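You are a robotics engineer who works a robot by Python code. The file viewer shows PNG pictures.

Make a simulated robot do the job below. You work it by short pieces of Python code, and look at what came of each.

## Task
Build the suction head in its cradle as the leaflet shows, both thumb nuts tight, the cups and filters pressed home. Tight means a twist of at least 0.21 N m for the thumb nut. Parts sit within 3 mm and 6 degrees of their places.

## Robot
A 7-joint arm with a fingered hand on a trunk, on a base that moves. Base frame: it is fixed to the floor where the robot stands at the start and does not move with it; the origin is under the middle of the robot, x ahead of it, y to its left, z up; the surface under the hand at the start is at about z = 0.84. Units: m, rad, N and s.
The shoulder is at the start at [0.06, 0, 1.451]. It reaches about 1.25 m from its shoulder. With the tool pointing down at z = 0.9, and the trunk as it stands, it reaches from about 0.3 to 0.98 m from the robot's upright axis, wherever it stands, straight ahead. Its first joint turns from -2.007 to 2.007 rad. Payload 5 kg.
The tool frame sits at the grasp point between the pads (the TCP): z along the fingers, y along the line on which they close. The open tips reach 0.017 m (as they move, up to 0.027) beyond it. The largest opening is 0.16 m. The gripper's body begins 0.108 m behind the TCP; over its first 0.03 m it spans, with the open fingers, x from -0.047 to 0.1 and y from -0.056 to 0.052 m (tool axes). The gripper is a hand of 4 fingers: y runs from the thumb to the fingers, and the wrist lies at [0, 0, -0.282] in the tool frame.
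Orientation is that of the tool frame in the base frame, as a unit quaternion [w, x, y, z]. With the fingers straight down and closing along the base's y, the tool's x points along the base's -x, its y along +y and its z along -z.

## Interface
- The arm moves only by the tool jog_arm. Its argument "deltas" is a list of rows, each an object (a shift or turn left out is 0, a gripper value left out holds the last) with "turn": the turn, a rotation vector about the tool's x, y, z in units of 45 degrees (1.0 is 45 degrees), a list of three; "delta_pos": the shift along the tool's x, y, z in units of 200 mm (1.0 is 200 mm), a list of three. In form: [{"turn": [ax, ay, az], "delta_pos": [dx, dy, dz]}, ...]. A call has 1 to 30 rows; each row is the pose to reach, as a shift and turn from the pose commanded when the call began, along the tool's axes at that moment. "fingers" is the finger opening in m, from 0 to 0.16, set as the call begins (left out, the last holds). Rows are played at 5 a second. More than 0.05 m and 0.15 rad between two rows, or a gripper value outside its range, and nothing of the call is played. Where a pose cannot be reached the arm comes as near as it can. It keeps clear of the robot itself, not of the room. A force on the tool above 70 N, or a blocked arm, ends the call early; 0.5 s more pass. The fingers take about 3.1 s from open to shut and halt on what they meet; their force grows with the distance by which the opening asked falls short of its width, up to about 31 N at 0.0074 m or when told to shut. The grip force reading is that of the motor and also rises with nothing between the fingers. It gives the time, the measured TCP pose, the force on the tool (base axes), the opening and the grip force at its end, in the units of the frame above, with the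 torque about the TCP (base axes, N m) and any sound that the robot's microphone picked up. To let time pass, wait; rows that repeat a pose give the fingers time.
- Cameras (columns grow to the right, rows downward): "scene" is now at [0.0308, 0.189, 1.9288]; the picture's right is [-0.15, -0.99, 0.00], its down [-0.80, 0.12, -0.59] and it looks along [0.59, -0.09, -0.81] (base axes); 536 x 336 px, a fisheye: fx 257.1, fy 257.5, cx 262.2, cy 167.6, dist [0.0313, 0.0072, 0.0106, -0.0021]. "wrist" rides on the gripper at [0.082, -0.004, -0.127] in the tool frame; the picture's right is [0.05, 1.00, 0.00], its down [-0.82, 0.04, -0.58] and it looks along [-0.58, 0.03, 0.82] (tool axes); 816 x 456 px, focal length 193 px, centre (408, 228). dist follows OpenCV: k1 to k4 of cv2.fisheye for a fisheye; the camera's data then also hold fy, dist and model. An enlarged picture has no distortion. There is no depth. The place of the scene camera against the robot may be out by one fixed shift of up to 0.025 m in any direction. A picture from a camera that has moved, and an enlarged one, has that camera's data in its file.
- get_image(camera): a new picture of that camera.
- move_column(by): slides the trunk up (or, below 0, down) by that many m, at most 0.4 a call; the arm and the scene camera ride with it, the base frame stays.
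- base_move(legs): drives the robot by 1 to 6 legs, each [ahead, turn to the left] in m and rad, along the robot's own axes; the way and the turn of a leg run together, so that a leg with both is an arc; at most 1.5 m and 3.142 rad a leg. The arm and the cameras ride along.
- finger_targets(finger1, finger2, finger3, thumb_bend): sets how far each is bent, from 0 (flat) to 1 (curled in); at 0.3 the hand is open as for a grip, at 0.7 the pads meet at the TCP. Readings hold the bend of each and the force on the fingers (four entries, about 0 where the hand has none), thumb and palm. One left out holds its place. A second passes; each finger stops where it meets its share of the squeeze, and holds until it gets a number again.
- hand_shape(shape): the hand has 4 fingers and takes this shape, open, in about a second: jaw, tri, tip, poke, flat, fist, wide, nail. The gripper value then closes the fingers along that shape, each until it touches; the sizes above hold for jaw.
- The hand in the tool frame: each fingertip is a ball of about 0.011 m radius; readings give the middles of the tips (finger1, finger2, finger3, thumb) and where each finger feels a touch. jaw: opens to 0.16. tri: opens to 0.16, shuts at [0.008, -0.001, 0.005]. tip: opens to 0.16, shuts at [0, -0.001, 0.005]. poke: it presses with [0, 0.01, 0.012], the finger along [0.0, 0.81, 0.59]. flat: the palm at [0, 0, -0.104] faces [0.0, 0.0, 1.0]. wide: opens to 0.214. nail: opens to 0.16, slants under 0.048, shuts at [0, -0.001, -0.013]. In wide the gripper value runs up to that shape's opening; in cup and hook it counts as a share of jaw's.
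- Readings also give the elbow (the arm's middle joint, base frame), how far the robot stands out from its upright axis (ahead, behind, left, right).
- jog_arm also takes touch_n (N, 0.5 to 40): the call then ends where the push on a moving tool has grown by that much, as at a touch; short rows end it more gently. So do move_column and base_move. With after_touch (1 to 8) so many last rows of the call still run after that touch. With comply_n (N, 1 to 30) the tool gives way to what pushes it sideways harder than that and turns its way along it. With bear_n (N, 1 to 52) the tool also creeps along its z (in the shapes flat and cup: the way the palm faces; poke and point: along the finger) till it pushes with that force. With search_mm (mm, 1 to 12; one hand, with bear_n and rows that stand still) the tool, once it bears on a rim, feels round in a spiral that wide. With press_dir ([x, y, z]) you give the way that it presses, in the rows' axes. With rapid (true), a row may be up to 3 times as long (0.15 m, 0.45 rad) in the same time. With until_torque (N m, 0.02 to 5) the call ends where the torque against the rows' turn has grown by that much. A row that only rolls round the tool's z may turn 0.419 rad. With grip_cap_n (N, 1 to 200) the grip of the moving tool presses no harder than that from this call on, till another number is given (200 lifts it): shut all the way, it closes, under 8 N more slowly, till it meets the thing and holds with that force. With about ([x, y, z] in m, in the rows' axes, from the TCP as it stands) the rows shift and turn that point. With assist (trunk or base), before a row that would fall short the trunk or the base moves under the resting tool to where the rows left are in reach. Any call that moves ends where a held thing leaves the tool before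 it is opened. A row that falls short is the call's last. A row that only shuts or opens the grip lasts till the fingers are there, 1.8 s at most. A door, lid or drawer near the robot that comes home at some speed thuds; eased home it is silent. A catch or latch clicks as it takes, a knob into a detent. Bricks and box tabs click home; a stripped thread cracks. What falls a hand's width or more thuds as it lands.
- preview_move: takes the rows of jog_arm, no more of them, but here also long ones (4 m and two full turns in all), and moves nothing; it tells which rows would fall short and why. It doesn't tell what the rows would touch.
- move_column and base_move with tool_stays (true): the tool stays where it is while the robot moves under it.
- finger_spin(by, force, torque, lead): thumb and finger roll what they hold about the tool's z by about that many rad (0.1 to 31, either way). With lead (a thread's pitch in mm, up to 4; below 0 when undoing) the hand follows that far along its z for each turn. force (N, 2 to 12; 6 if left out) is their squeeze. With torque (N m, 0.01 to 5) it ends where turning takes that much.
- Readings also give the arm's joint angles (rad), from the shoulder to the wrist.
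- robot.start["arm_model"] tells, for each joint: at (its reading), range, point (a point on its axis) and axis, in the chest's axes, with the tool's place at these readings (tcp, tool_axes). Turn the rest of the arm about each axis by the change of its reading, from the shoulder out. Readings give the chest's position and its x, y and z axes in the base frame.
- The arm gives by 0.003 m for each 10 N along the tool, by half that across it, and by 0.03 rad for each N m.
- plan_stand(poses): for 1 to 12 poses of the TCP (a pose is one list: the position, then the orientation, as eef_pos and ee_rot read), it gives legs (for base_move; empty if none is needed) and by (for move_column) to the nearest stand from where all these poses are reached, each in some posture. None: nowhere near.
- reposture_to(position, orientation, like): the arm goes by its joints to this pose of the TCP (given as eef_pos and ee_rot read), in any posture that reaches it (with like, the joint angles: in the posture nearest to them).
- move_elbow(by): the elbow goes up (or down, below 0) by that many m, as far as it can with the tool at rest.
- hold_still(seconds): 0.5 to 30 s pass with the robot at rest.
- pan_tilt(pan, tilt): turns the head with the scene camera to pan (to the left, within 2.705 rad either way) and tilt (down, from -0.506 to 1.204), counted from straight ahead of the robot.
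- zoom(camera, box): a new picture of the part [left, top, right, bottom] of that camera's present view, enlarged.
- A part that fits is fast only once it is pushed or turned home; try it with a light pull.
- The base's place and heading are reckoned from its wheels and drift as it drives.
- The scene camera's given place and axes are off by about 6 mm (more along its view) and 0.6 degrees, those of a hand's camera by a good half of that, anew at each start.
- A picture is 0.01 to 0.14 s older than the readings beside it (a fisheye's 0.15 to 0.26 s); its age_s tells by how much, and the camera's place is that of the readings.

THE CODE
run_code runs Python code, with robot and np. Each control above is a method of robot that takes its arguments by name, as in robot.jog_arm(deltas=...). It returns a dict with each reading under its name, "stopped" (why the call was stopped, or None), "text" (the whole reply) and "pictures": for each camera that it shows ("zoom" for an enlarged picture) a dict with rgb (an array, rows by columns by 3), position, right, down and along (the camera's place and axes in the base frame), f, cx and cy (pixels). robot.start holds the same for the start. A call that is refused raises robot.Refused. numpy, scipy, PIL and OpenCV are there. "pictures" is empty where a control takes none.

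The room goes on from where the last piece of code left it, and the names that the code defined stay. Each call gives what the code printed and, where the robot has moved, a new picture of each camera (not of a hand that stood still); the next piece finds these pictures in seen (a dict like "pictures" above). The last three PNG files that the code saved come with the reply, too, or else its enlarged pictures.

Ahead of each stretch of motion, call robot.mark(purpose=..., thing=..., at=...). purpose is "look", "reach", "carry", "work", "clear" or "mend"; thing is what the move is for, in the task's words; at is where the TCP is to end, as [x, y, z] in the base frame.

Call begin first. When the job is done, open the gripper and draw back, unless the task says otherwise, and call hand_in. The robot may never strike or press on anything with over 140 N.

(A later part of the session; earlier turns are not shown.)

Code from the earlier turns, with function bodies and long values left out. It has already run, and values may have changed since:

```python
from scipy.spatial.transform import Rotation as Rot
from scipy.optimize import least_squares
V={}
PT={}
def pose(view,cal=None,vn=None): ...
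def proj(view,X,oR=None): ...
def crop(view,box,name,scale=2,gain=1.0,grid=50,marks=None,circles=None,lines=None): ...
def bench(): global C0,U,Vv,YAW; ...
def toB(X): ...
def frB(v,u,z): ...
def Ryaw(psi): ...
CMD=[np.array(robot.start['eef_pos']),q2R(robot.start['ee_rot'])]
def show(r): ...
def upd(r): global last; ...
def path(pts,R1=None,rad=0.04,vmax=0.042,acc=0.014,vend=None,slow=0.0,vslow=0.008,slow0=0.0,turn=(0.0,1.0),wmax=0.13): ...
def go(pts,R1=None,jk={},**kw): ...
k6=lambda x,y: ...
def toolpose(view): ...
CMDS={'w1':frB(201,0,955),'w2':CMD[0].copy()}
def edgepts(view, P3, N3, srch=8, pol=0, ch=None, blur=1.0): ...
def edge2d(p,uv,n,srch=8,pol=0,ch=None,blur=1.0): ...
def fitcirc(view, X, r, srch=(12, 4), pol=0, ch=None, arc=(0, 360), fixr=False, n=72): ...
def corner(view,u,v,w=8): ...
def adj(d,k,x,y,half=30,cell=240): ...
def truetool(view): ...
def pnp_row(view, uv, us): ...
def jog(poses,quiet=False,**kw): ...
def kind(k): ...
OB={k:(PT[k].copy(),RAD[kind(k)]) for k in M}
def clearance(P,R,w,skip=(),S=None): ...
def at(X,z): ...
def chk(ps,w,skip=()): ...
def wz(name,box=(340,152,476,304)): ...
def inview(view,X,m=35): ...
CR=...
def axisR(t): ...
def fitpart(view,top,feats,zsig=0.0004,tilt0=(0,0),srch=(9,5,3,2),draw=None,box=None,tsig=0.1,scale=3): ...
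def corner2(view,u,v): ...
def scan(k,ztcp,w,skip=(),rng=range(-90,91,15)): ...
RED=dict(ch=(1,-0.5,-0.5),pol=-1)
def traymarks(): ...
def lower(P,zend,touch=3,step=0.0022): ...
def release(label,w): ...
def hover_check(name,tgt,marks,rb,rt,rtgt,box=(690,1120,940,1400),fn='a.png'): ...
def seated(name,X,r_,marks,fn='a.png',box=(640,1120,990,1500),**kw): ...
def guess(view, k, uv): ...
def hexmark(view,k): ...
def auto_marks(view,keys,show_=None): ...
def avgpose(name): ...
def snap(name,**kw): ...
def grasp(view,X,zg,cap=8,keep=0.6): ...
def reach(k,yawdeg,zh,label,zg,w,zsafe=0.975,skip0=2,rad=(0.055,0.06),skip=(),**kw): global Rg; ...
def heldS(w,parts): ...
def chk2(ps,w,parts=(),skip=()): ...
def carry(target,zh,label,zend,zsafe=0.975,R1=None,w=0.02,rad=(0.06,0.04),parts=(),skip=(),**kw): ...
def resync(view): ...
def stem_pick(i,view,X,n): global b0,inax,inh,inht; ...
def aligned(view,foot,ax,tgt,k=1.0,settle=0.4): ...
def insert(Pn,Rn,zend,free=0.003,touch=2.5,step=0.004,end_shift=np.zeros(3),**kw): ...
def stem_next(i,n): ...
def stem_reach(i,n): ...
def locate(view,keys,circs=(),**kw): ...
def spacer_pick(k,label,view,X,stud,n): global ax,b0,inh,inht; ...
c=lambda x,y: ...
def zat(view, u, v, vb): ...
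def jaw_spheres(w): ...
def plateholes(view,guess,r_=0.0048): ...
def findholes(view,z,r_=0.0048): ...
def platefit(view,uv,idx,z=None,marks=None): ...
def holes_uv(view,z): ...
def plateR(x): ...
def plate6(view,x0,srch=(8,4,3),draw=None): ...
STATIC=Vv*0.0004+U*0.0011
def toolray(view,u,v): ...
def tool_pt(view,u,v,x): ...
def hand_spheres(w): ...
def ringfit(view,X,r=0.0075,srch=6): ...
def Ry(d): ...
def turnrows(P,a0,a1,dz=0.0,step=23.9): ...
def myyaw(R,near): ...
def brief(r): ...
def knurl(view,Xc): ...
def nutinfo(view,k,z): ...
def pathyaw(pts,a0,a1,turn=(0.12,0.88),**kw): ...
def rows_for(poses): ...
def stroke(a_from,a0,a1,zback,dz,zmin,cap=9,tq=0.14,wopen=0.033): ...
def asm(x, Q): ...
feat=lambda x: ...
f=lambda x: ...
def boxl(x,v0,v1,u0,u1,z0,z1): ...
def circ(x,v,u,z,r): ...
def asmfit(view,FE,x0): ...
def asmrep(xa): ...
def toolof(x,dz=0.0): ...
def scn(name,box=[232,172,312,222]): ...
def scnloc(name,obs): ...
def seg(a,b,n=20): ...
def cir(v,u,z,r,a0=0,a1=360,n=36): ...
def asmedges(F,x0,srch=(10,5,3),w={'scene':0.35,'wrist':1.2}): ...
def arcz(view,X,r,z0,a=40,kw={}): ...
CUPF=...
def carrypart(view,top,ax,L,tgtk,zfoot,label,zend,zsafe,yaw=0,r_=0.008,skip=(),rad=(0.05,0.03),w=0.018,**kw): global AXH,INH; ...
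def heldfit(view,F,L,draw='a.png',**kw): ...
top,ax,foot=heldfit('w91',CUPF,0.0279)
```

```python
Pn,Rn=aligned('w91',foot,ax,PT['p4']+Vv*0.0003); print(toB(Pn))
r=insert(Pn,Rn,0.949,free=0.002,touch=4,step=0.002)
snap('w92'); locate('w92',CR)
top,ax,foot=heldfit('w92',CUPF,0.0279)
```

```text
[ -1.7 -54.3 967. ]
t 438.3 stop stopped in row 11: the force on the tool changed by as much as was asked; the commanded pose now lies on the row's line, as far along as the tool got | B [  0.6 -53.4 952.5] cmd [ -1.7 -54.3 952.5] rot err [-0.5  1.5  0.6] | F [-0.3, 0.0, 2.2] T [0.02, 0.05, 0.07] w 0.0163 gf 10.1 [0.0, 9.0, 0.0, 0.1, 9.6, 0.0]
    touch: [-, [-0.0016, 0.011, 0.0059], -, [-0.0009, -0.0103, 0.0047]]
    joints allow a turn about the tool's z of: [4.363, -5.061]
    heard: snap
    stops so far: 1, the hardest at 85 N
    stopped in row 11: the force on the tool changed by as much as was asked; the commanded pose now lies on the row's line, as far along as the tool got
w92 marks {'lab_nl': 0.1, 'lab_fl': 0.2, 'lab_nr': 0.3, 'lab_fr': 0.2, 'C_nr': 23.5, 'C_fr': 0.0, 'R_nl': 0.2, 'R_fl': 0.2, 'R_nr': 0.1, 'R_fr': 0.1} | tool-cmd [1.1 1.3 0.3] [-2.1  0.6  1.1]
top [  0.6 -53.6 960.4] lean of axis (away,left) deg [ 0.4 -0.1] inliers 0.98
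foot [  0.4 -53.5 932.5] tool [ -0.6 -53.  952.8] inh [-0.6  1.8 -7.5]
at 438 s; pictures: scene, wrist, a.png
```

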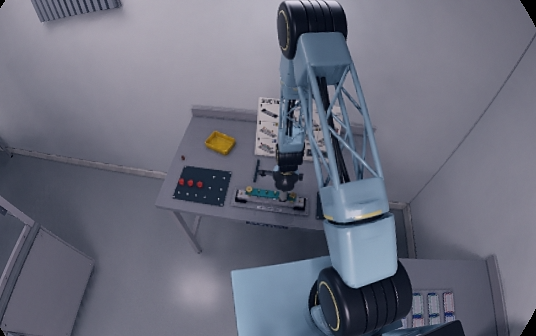

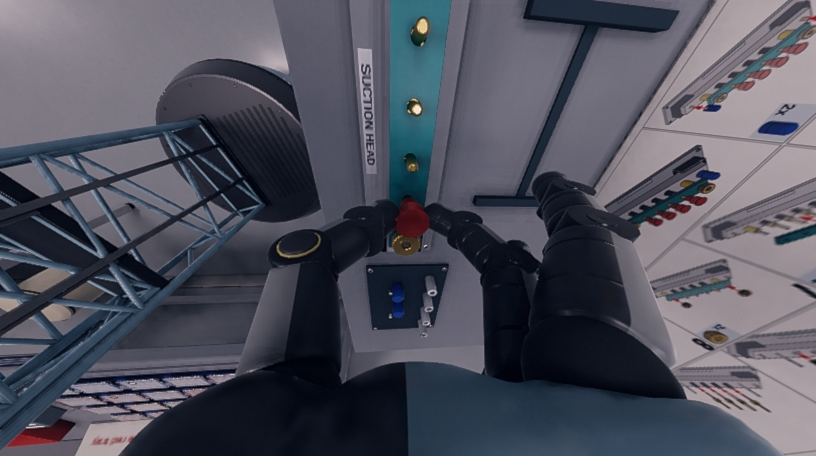

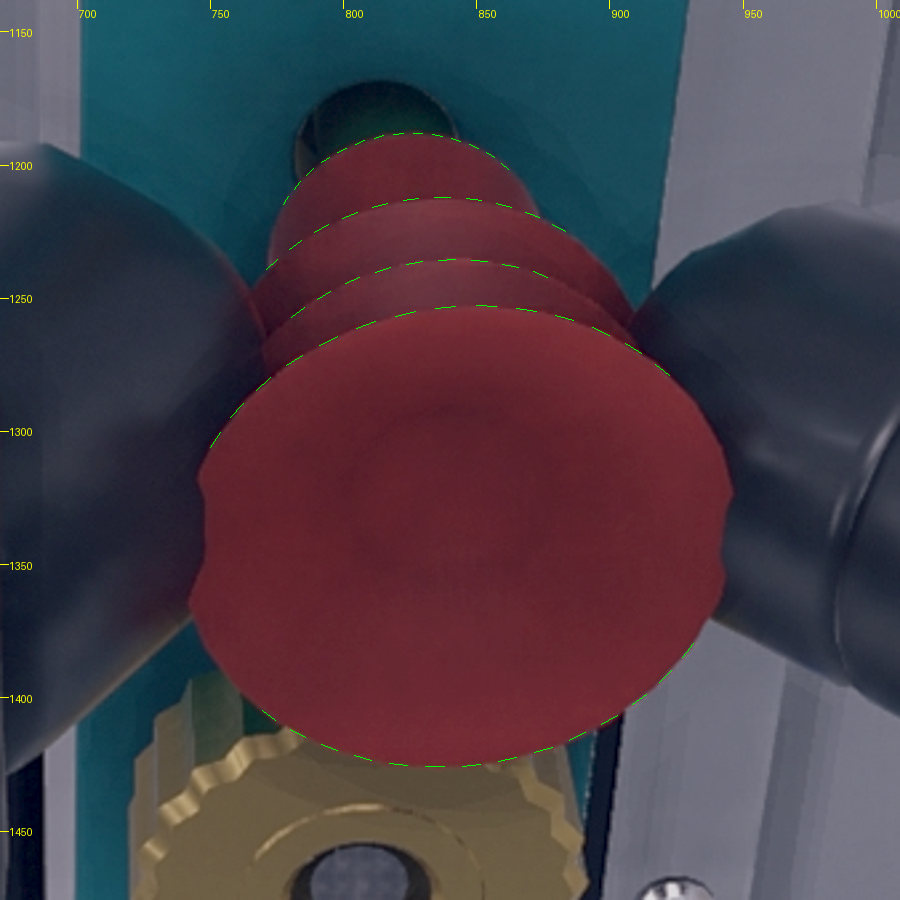

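```python
robot.mark(purpose='work',thing='cup 1',at=(CMD[0]-[0,0,0.002]).tolist())
P=CMD[0].copy(); R_=CMD[1]
r=jog([(P-[0,0,0.0012],R_),(P-[0,0,0.0024],R_),(P-[0,0,0.0024],R_)])
snap('w93'); locate('w93',CR); top,ax,foot=heldfit('w93',CUPF,0.0279,draw='a.png')
r=jog([(P,R_),(P+[0,0,0.0018],R_),(P+[0,0,0.0018],R_)])
snap('w94'); locate('w94',CR); top,ax,foot=heldfit('w94',CUPF,0.0279,draw='b.png')
```

```text
t 438.9 stop None | B [  0.4 -53.3 952.2] cmd [ -1.7 -54.3 950.1] rot err [-0.5  1.5  0.6] | F [-0.9, 1.1, 6.0] T [-0.04, 0.03, 0.03] w 0.0157 gf 10.4 [0.1, 9.7, 0.0, 0.0, 10.4, 0.0]
    touch: [-, [-0.0021, 0.0107, 0.005], -, [-0.0004, -0.0109, 0.0046]]
    joints allow a turn about the tool's z of: [4.363, -5.061]
    stops so far: 1, the hardest at 85 N
w93 marks {'lab_nl': 0.2, 'lab_fl': 0.1, 'lab_nr': 0.4, 'lab_fr': 0.2, 'C_nr': 23.6, 'C_fr': 0.1, 'R_nl': 0.1, 'R_fl': 0.1, 'R_nr': 0.1, 'R_fr': 0.0} | tool-cmd [1.  1.3 2.6] [-1.5  1.2  1. ]
top [  0.  -53.6 960.4] lean of axis (away,left) deg [-0.2 -0.1] inliers 0.99
foot [  0.1 -53.5 932.5] tool [ -0.7 -53.  952.7] inh [-0.7  1.4 -7.6]
t 439.7 stop None | B [ -1.5 -52.4 954.8] cmd [ -1.7 -54.3 954.3] rot err [-0.5  1.5  0.6] | F [0.0, -0.1, -0.7] T [-0.01, 0.06, -0.05] w 0.0157 gf 9.7 [0.1, 8.6, 0.1, 0.1, 9.0, 0.0]
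    touch: [-, [-0.0011, 0.0114, 0.0063], -, [-0.0011, -0.01, 0.0051]]
    joints allow a turn about the tool's z of: [4.363, -5.061]
    stops so far: 1, the hardest at 85 N
w94 marks {'lab_nl': 0.3, 'lab_fl': 0.2, 'lab_nr': 0.5, 'lab_fr': 0.1, 'C_nr': 25.3, 'C_fr': 0.1, 'R_nl': 0.1, 'R_fl': 0.1, 'R_nr': 0.0, 'R_fr': 0.0} | tool-cmd [ 0.8  1.5 -0.7] [-1.7  1.9  1.2]
top [ -0.4 -53.4 960.7] lean of axis (away,left) deg [-0.4  0. ] inliers 0.99
foot [ -0.2 -53.4 932.8] tool [ -0.9 -52.8 953.6] inh [-0.6  1.1 -7. ]
at 440 s; pictures: scene, wrist, a.png, b.png
```

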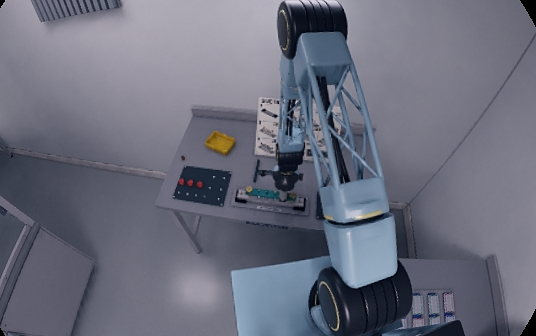

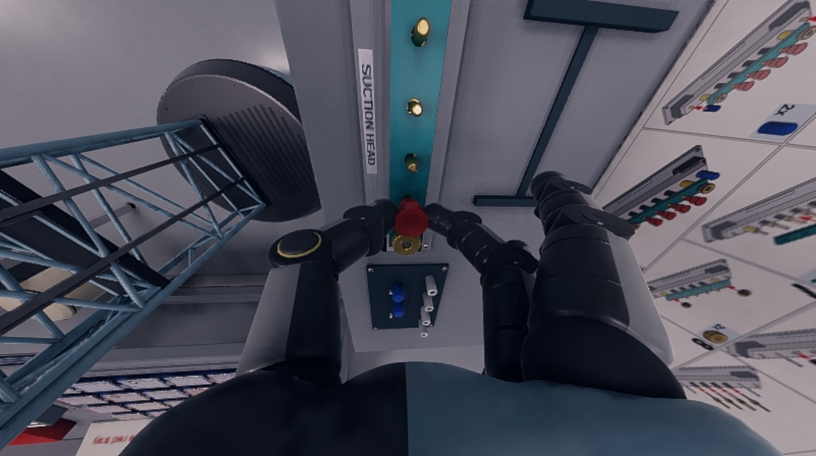

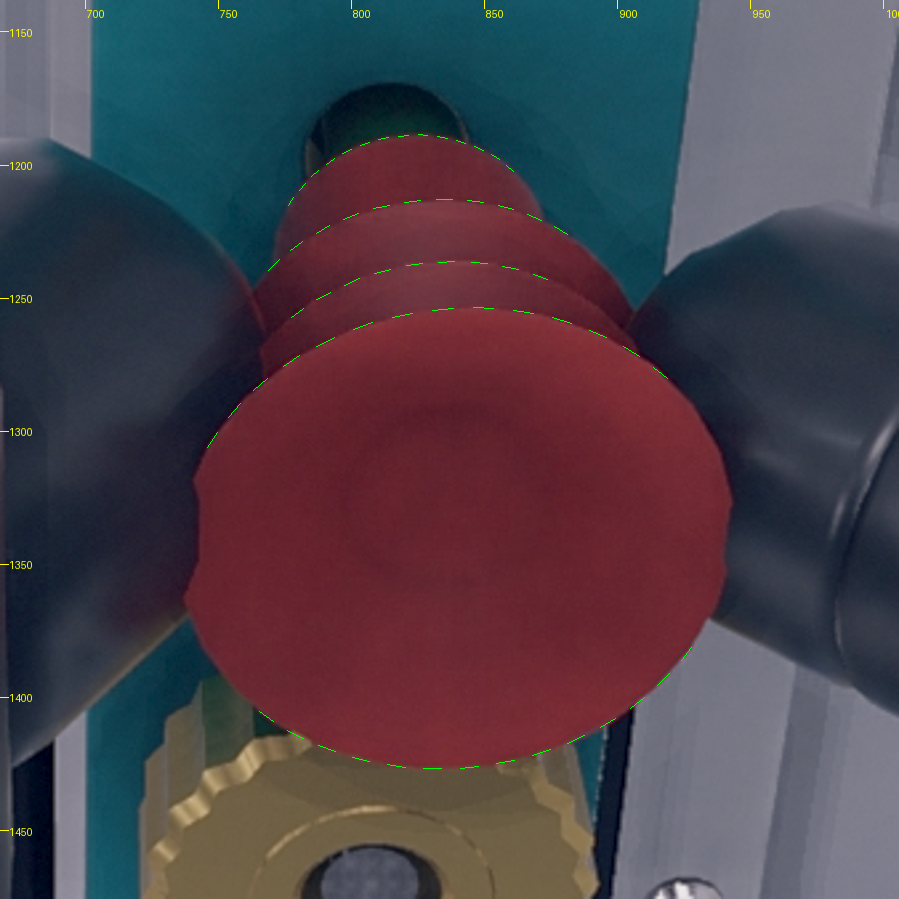

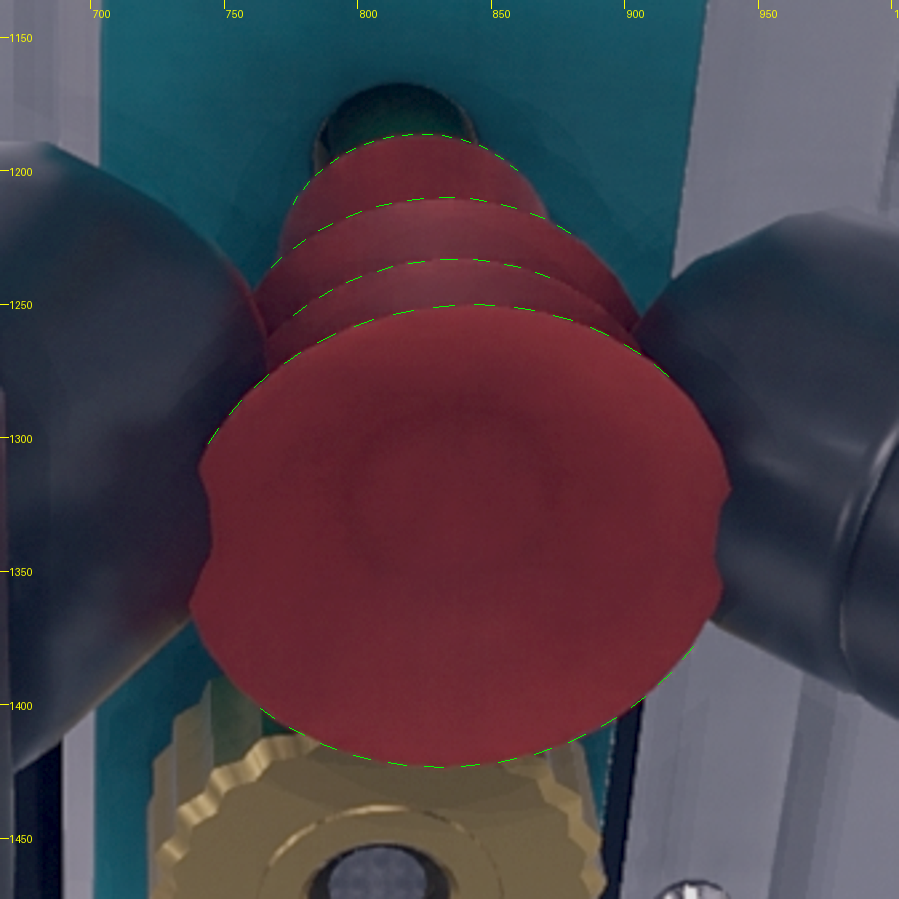

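```python
RC=Rot.from_rotvec(np.cross(Ry(0)@AXH,[0,0,1.])).as_matrix()@Ry(0); INHC=INH.copy(); AXC=AXH.copy()
def reachR(X,R1,inh,zh,label,w,zsafe,rad=(0.025,0.06),skip=(),skip0=2,**kw):
    g=X-R1@inh-STATIC; h=at(g,zh)
    ps=path([at(CMD[0],zsafe),at(h,zsafe),h],R1,rad=list(rad),**dict(dict(vmax=0.04,acc=0.011,turn=(0.2,0.88),slow0=0.004),**kw))
    c=chk(ps[skip0:],w+0.006,skip); print(len(ps),'rows, clearance',c); assert c[0]>3
    robot.mark(purpose='reach',thing=label,at=g.tolist())
    return jog(ps,fingers=w)
OB['cupP4']=(at(PT['p4'],0.9606),0.0132)
release('cup 1',0.038)
r=reachR(PT['cup2'],RC,INHC,0.903,'cup 2',0.038,0.995,rad=(0.022,0.07))
snap('w95'); locate('w95',CR,traymarks()); Pt,Rt=truetool('w95'); print(toB(Pt), toB(CMD[0]))
X,rr,q=fitcirc('w95',PT['cup2'],0.0131,**RED); print(toB(X),rr,q)
scn('s6'); crop('s6',(0,130,536,420),'c.png',2.5,1.3,grid=50)
```

```text
16 rows, clearance (np.float64(15.1), 'cup2', 13)
t 445.0 stop None | B [ 23.8 343.6 904.9] cmd [ 24.7 343.3 903. ] rot err [ 3.9 -0.3 -3.7] | F [0.1, -0.3, -0.2] T [0.02, 0.02, 0.0] w 0.0369 gf 0.0 [0.1, 0.1, 0.0, 0.0, 0.0, 0.0]
    joints allow a turn about the tool's z of: [2.793, -4.538]
    stops so far: 1, the hardest at 85 N
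w95 marks {'lab_nl': 0.2, 'lab_fl': 13.2, 'C_nl': 0.2, 'C_fl': 0.1, 'L_nr': 0.1, 'L_fr': 0.2, 'L_nl': 0.1, 'cup2': 0.0, 'cup3': 0.2, 'cup4': 0.1} | tool-cmd [0.6 1.8 1.7] [ 2.9 -1.7 -2.2]
[ 25.3 345.1 904.7] [ 24.7 343.3 903. ]
[ 26.  344.1 877.6] 0.01299452856231529 0.9661016949152542
at 445 s; pictures: scene, wrist, c.png
```

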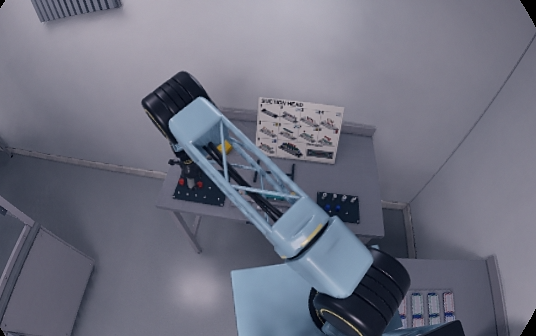

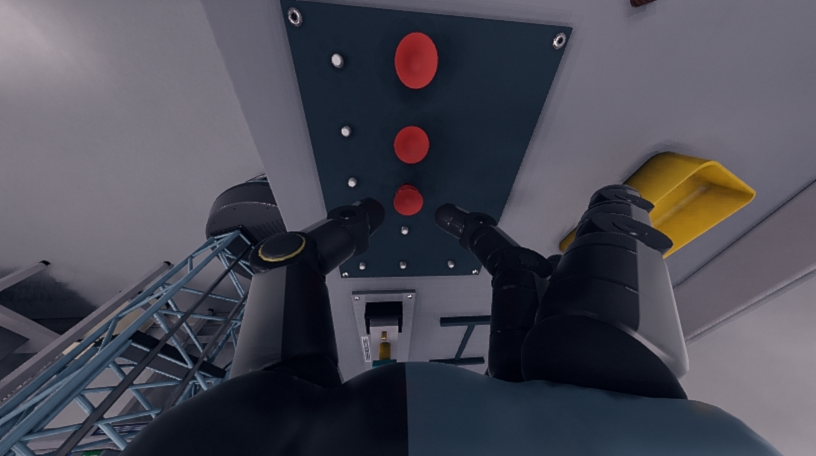

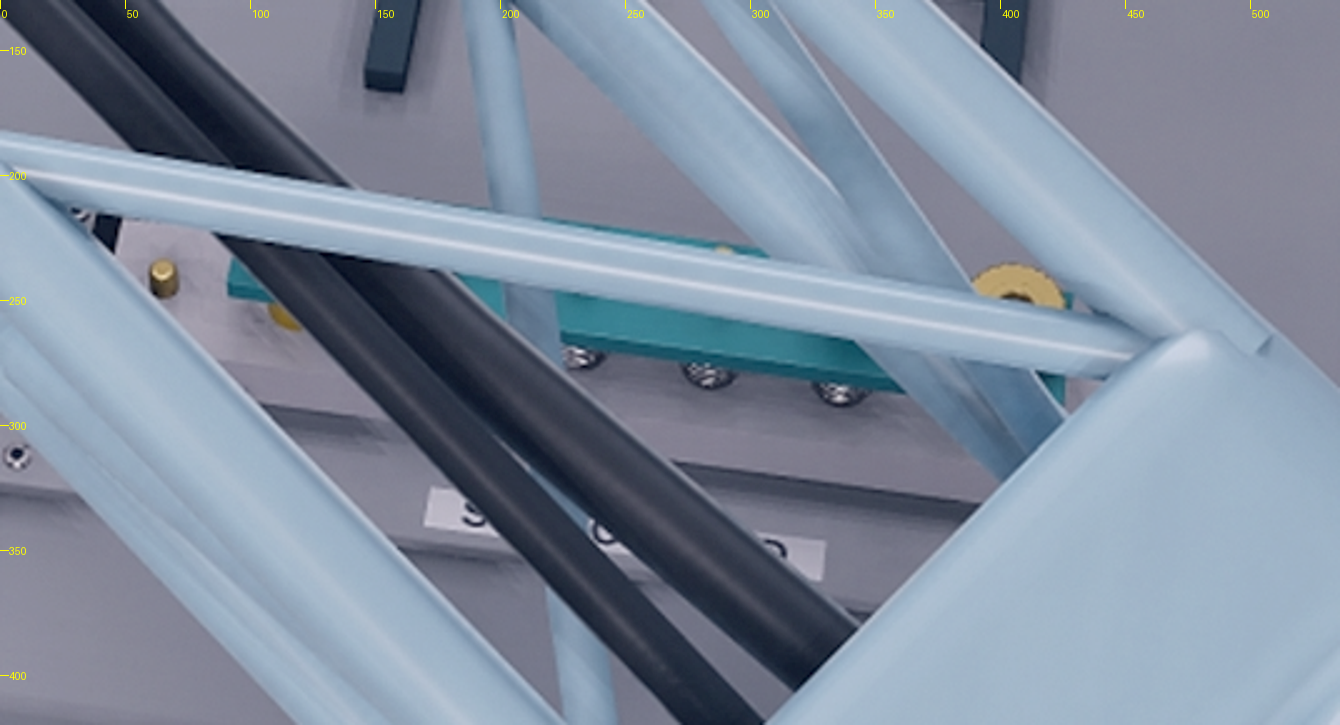

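```python
def graspR(view,X,R1,inh,cap,keep=0.5):
    Pt,Rt=truetool(view); off=(Pt-CMDS[view])*keep+STATIC*(1-keep)
    g=X-R1@inh-off; print('grasp at',toB(g))
    jog(path([g],R1,vmax=0.015,acc=0.008),quiet=True)
    return jog([(g,R1)],fingers=0.0,grip_cap_n=cap)
INHG=np.array([0.0,INHC[1],-0.0070])
r=graspR('w95',X,RC,INHG,10)
OB.pop('cup2')
snap('w96'); locate('w96',CR,traymarks())
INH,AXH=INHG.copy(),AXC.copy()
top,ax,foot=heldfit('w96',CUPF,0.0279)
```

```text
grasp at [ 24.5 342.6 869.7]
t 447.9 stop None | B [ 25.  344.1 871.7] cmd [ 24.5 342.6 869.7] rot err [ 3.9 -0.3 -3.7] | F [-0.2, -0.4, -0.6] T [0.0, 0.01, 0.0] w 0.0172 gf 9.8 [0.1, 8.0, 0.0, 0.1, 8.1, 0.0]
    mean force: [-0.24, -0.09, 0.12]
    touch: [-, [-0.0029, 0.011, 0.005], -, [-0.0014, -0.0101, 0.005]]
    joints allow a turn about the tool's z of: [2.793, -4.538]
    stops so far: 1, the hardest at 85 N
w96 marks {'lab_nl': 18.4, 'lab_fl': 8.6, 'C_nl': 5.4, 'C_fl': 7.0, 'L_nr': 9.7, 'L_fr': 4.9, 'cup3': 0.2, 'cup4': 0.1} | tool-cmd [1.2 2.2 1.4] [11.5  0.7 -2. ]
top [ 26.4 343.8 878.1] lean of axis (away,left) deg [ 0.3 -0.7] inliers 1.00
foot [ 26.3 344.1 850.2] tool [ 25.7 344.8 871.1] inh [-1.   1.2 -7. ]
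at 448 s; pictures: scene, wrist, a.png
```

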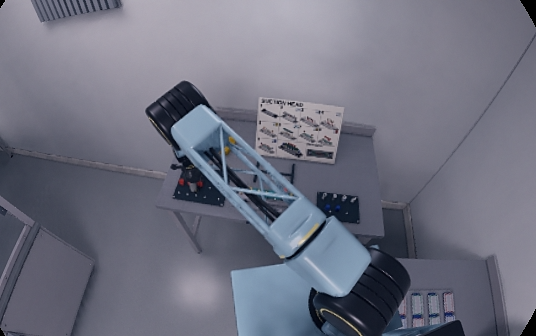

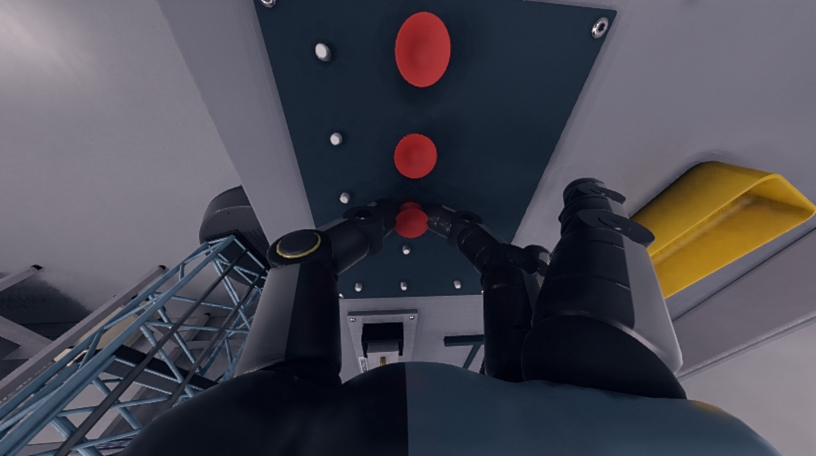

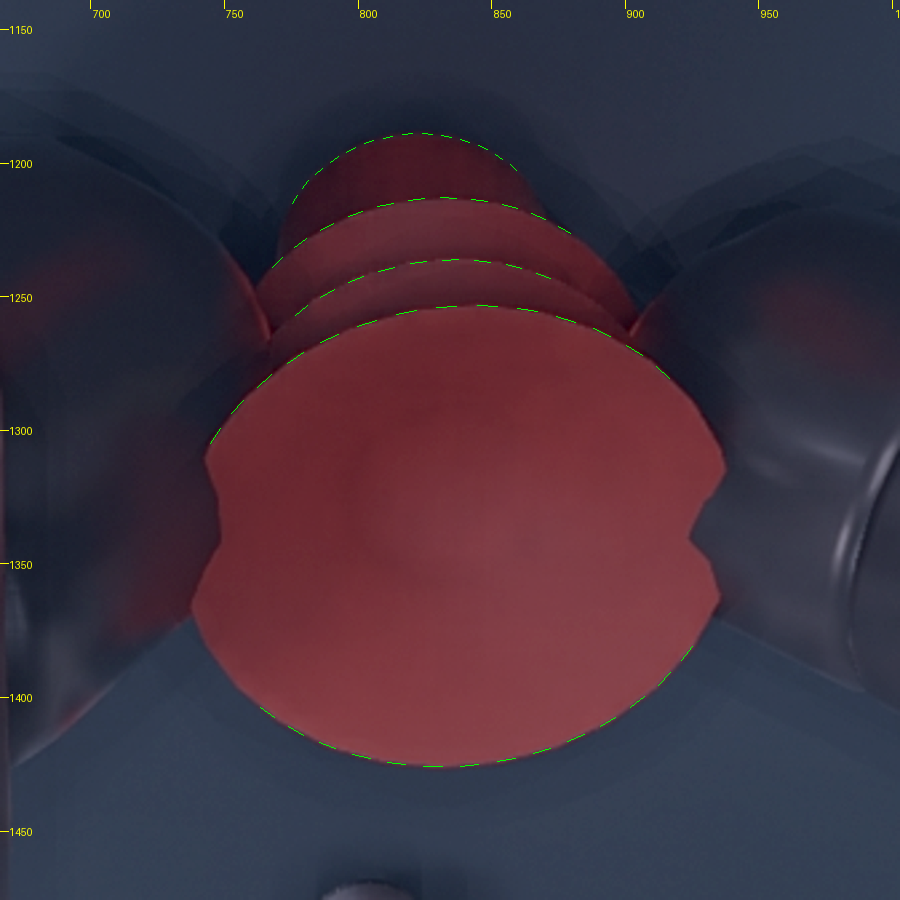

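```python
r=carrypart('w96',top,ax,0.0279,'p3',0.9465,'cup 2',0.952,0.992,skip=('stem_p3',),slow0=0.008)
snap('w97'); locate('w97',CR)
top,ax,foot=heldfit('w97',CUPF,0.0279)
crop('w97',(600,800,1100,1650),'b.png',1.2,1.6,grid=50,circles=[(at(PT[k],0.941),0.0025) for k in('p2','p3')]+[(at(PT[k],0.9205),0.0049) for k in('p2','p3')]+[(at(PT['p4'],0.9606),0.013)])
```

```text
17 rows, clearance (np.float64(13.7), 'cupP4', 15.0)
t 451.9 stop None | B [ -1.4 -16.8 967.4] cmd [ -1.2 -17.8 967.4] rot err [1.1 1.8 0.6] | F [-0.6, 0.5, 0.3] T [0.0, -0.01, -0.03] w 0.0168 gf 9.7 [0.0, 8.0, 0.1, 0.1, 8.1, 0.0]
    touch: [-, [-0.0019, 0.0113, 0.0052], -, [-0.0017, -0.0097, 0.0049]]
    joints allow a turn about the tool's z of: [5.411, -6.283]
    stops so far: 1, the hardest at 85 N
w97 marks {'lab_nl': 0.2, 'lab_fl': 0.2, 'lab_nr': 0.1, 'lab_fr': 0.1, 'C_nr': 0.2, 'C_fr': 0.1, 'R_nl': 0.2, 'R_fl': 0.0, 'R_nr': 0.1, 'R_fr': 0.2} | tool-cmd [1.  0.9 0.4] [ 0.6  2.2 -0.8]
top [  0.4 -18.2 974.5] lean of axis (away,left) deg [ 0.  -0.1] inliers 0.87
foot [  0.4 -18.2 946.6] tool [ -0.3 -16.9 967.8] inh [-1.3  1.2 -6.6]
at 452 s; pictures: scene, wrist, a.png, b.png
```

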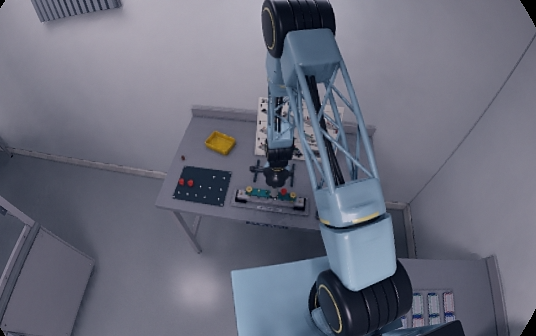

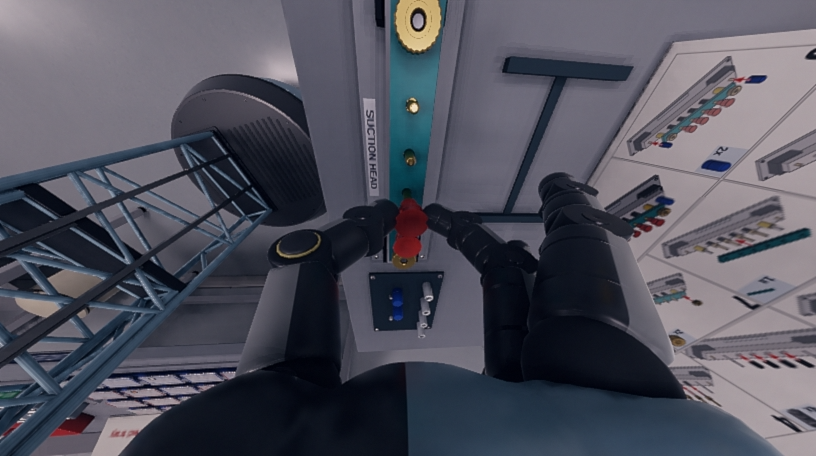

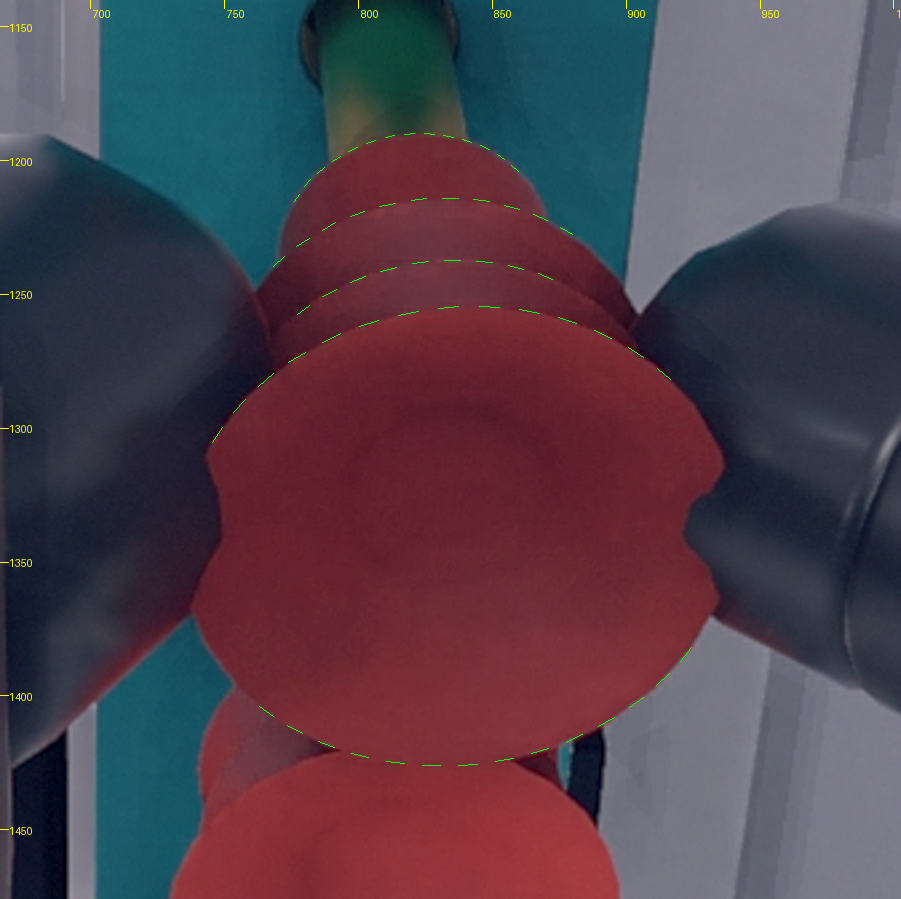

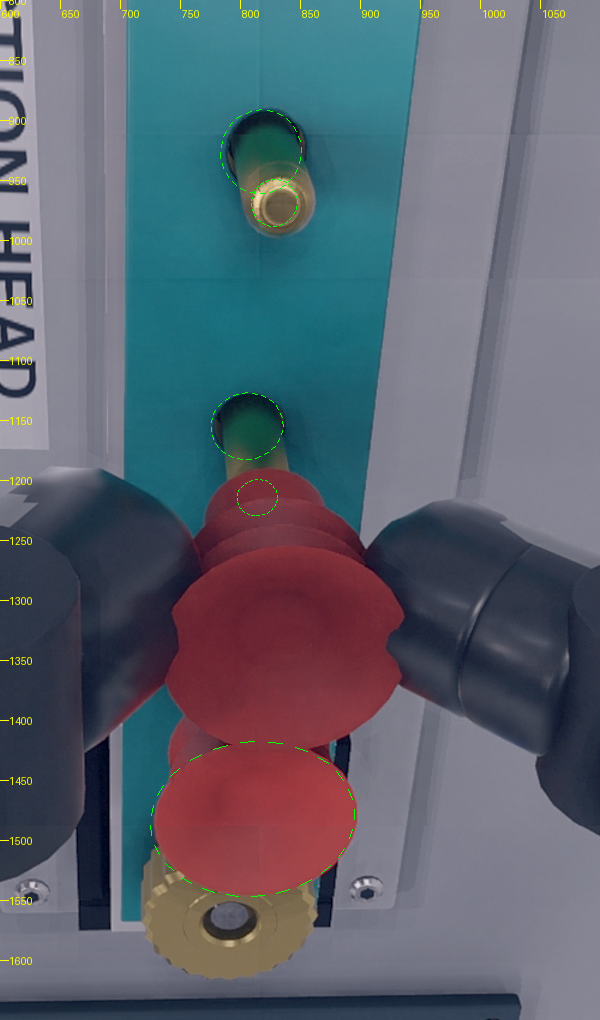

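```python
def presshome(view,foot,ax,tgt,zhome,touch=5.5,over=0.0035):
    Pn,Rn=aligned(view,foot,ax,tgt); print(toB(Pn))
    return insert(Pn,Rn,CMD[0][2]-(foot[2]-zhome)-over,free=0.002,touch=touch,step=0.002)
r=presshome('w97',foot,ax,PT['p3']+Vv*0.0003,0.9325)
snap('w98'); locate('w98',CR)
top,ax,foot=heldfit('w98',CUPF,0.0279)
```

```text
[ -1.3 -17.3 967.4]
t 454.8 stop stopped in row 11: the force on the tool changed by as much as was asked; the commanded pose now lies on the row's line, as far along as the tool got | B [ -0.4 -17.2 953.9] cmd [ -1.3 -17.3 953.9] rot err [0.8 0.8 0.6] | F [0.8, 0.2, 0.8] T [0.03, -0.02, 0.01] w 0.0171 gf 10.2 [0.0, 9.2, 0.1, 0.1, 9.3, 0.1]
    touch: [-, [-0.0029, 0.0107, 0.0049], -, [-0.0024, -0.0096, 0.0036]]
    joints allow a turn about the tool's z of: [4.189, -5.061]
    heard: snap
    stops so far: 1, the hardest at 85 N
    stopped in row 11: the force on the tool changed by as much as was asked; the commanded pose now lies on the row's line, as far along as the tool got
w98 marks {'lab_nl': 0.1, 'lab_fl': 0.1, 'lab_nr': 0.1, 'lab_fr': 16.6, 'C_nr': 0.1, 'C_fr': 0.1, 'R_nl': 0.2, 'R_fl': 0.1, 'R_nr': 0.1, 'R_fr': 0.1} | tool-cmd [ 0.8  1.2 -0.7] [ 1.8  1.8 -1.3]
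top [  0.2 -17.5 960.5] lean of axis (away,left) deg [ 0.1 -0.4] inliers 0.98
foot [  0.2 -17.3 932.6] tool [ -0.6 -16.1 953.2] inh [-1.4  1.3 -7.2]
at 455 s; pictures: scene, wrist, a.png
```

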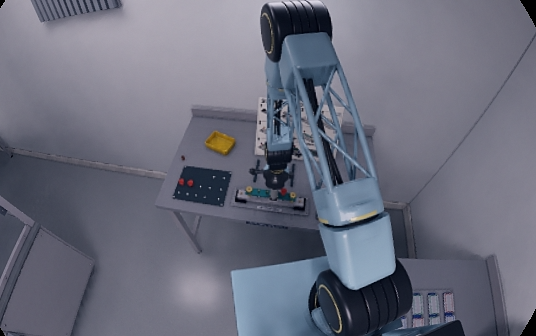

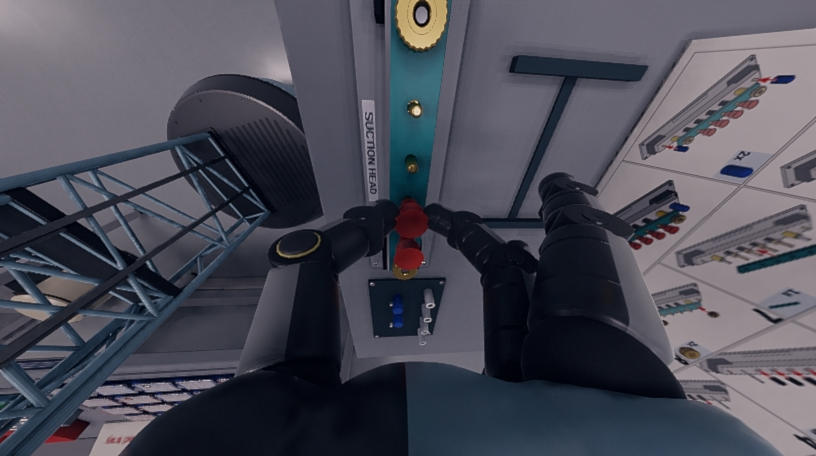

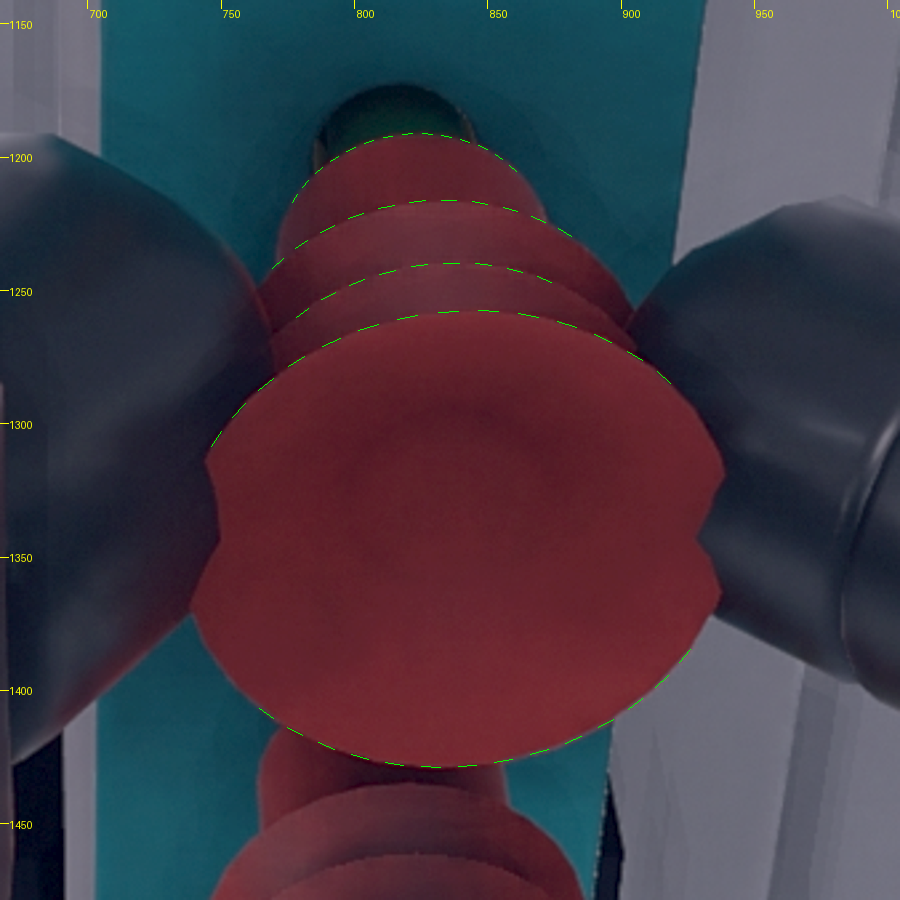

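```python
OB['cupP3']=(at(PT['p3'],0.9606),0.0132)
release('cup 2',0.038)
r=reachR(PT['cup3'],RC,INHG,0.903,'cup 3',0.038,0.995,rad=(0.022,0.07))
snap('w99'); locate('w99',CR,traymarks()); Pt,Rt=truetool('w99'); print(toB(Pt), toB(CMD[0]))
X,rr,q=fitcirc('w99',PT['cup3'],0.0131,**RED); print(toB(X),rr,q)
crop('w99',(620,950,1020,1350),'a.png',1.5,1.6,grid=50,circles=[(X,0.0131)])
```

```text
17 rows, clearance (np.float64(15.1), 'cup3', 14)
t 460.4 stop None | B [ 25.1 391.2 902.1] cmd [ 24.6 391.  903. ] rot err [ 0.7 -2.6 -3.7] | F [0.4, 0.4, 1.0] T [0.02, 0.01, 0.03] w 0.0385 gf 0.0 [0.1, 0.0, 0.0, 0.1, 0.0, 0.1]
    joints allow a turn about the tool's z of: [2.793, -4.538]
    stops so far: 1, the hardest at 85 N
w99 marks {'lab_nl': 19.7, 'lab_fl': 4.5, 'C_nl': 0.4, 'C_fl': 0.2, 'L_nr': 0.3, 'L_fr': 0.1, 'L_nl': 0.2, 'L_fl': 0.8, 'cup3': 0.2, 'cup4': 0.5} | tool-cmd [ 1.1  1.1 -0.4] [ 1.8 -2.4 -2.6]
[ 25.7 392.  902.6] [ 24.6 391.  903. ]
[ 26.  392.1 877.7] 0.01299357801059886 0.9655172413793104
at 460 s; pictures: scene, wrist, a.png
```

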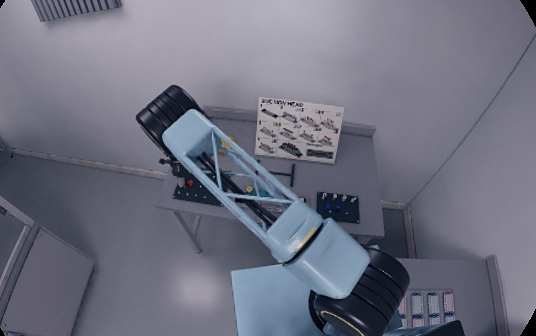

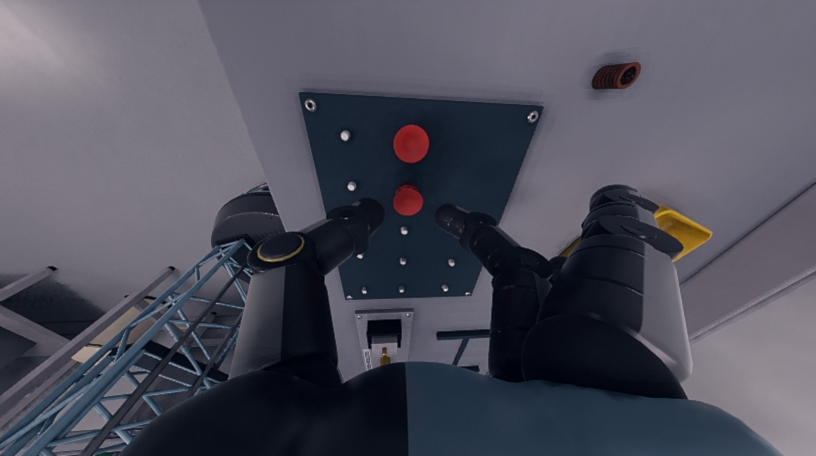

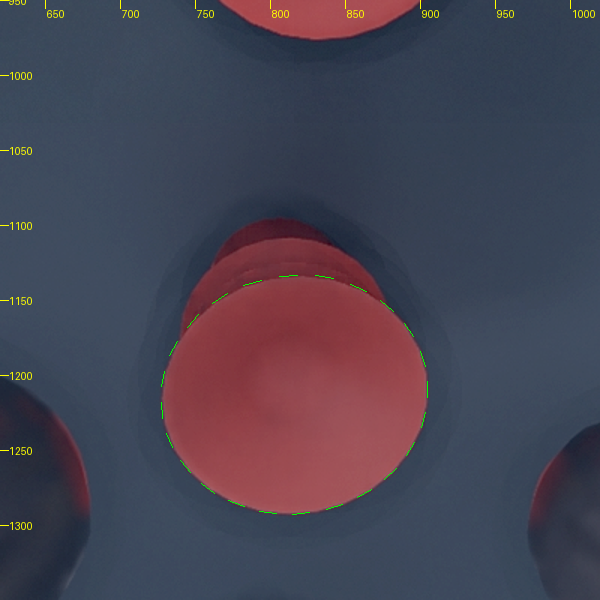

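```python
r=graspR('w99',X,RC,INHG,10)
OB.pop('cup3')
snap('w100'); locate('w100',['L_nl','L_fl','C_nl','C_fl'],traymarks())
INH,AXH=INHG.copy(),AXC.copy()
top,ax,foot=heldfit('w100',CUPF,0.0279,draw='b.png')
assert min(r['finger forces'][1],r['finger forces'][4])>5 and ax[2]>0.995
r=carrypart('w100',top,ax,0.0279,'p2',0.9465,'cup 3',0.953,0.992,skip=('stem_p2',),slow0=0.008)
snap('w101'); locate('w101',CR)
top,ax,foot=heldfit('w101',CUPF,0.0279)
crop('w101',(600,800,1100,1750),'c.png',1.1,1.6,grid=50,circles=[(at(PT[k],0.941),0.0025) for k in('p1','p2')]+[(at(PT[k],0.9205),0.0049) for k in('p2','p1')]+[(at(PT[k],0.9606),0.013) for k in('p3','p4')])
```

```text
grasp at [ 24.3 391.  870.8]
t 463.4 stop None | B [ 24.  391.5 870.6] cmd [ 24.3 391.  870.8] rot err [ 3.5 -3.1 -3.6] | F [0.0, -0.4, -0.2] T [-0.02, -0.01, 0.0] w 0.0173 gf 10.4 [0.0, 8.8, 0.0, 0.0, 8.7, 0.1]
    mean force: [0.02, 0.14, 0.22]
    touch: [-, [-0.0005, 0.0103, 0.0057], -, [-0.0001, -0.012, 0.0039]]
    joints allow a turn about the tool's z of: [2.793, -4.538]
    stops so far: 1, the hardest at 85 N
w100 marks {'L_nl': 0.1, 'C_nl': 0.2, 'C_fl': 0.2, 'cup4': 0.1} | tool-cmd [0.9 0.8 0.1] [ 3.1 -3.6 -2.9]
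top [ 24.6 391.9 878.5] lean of axis (away,left) deg [-1.9 -0.3] inliers 1.00
foot [ 25.5 392.  850.6] tool [ 25.2 391.8 870.9] inh [ 0.1  0.  -7.7]
17 rows, clearance (np.float64(13.2), 'cupP3', 15.0)
t 467.3 stop None | B [ -1.6  16.9 964.9] cmd [ -0.3  17.1 966.7] rot err [ 4.  -0.5  0.7] | F [-0.1, 0.0, -0.1] T [-0.03, -0.02, -0.01] w 0.017 gf 10.3 [0.0, 8.4, 0.0, 0.0, 8.3, 0.1]
    touch: [-, [0.0006, 0.0101, 0.006], -, [0.0005, -0.0103, 0.0043]]
    joints allow a turn about the tool's z of: [3.84, -4.712]
    stops so far: 1, the hardest at 85 N
w101 marks {'lab_nl': 0.3, 'lab_fl': 0.1, 'lab_nr': 29.1, 'lab_fr': 9.0, 'C_nr': 0.1, 'C_fr': 0.1, 'R_nl': 0.1, 'R_fl': 0.0, 'R_nr': 0.1, 'R_fr': 0.1} | tool-cmd [ 0.1  0.6 -1.3] [ 2.5 -1.1 -0.1]
top [ -0.3  17.6 972.7] lean of axis (away,left) deg [ 0.1 -0.2] inliers 0.92
foot [ -0.3  17.7 944.8] tool [ -0.2  17.7 965.5] inh [-0.1  0.3 -7.3]
at 467 s; pictures: scene, wrist, b.png, a.png, c.png
```

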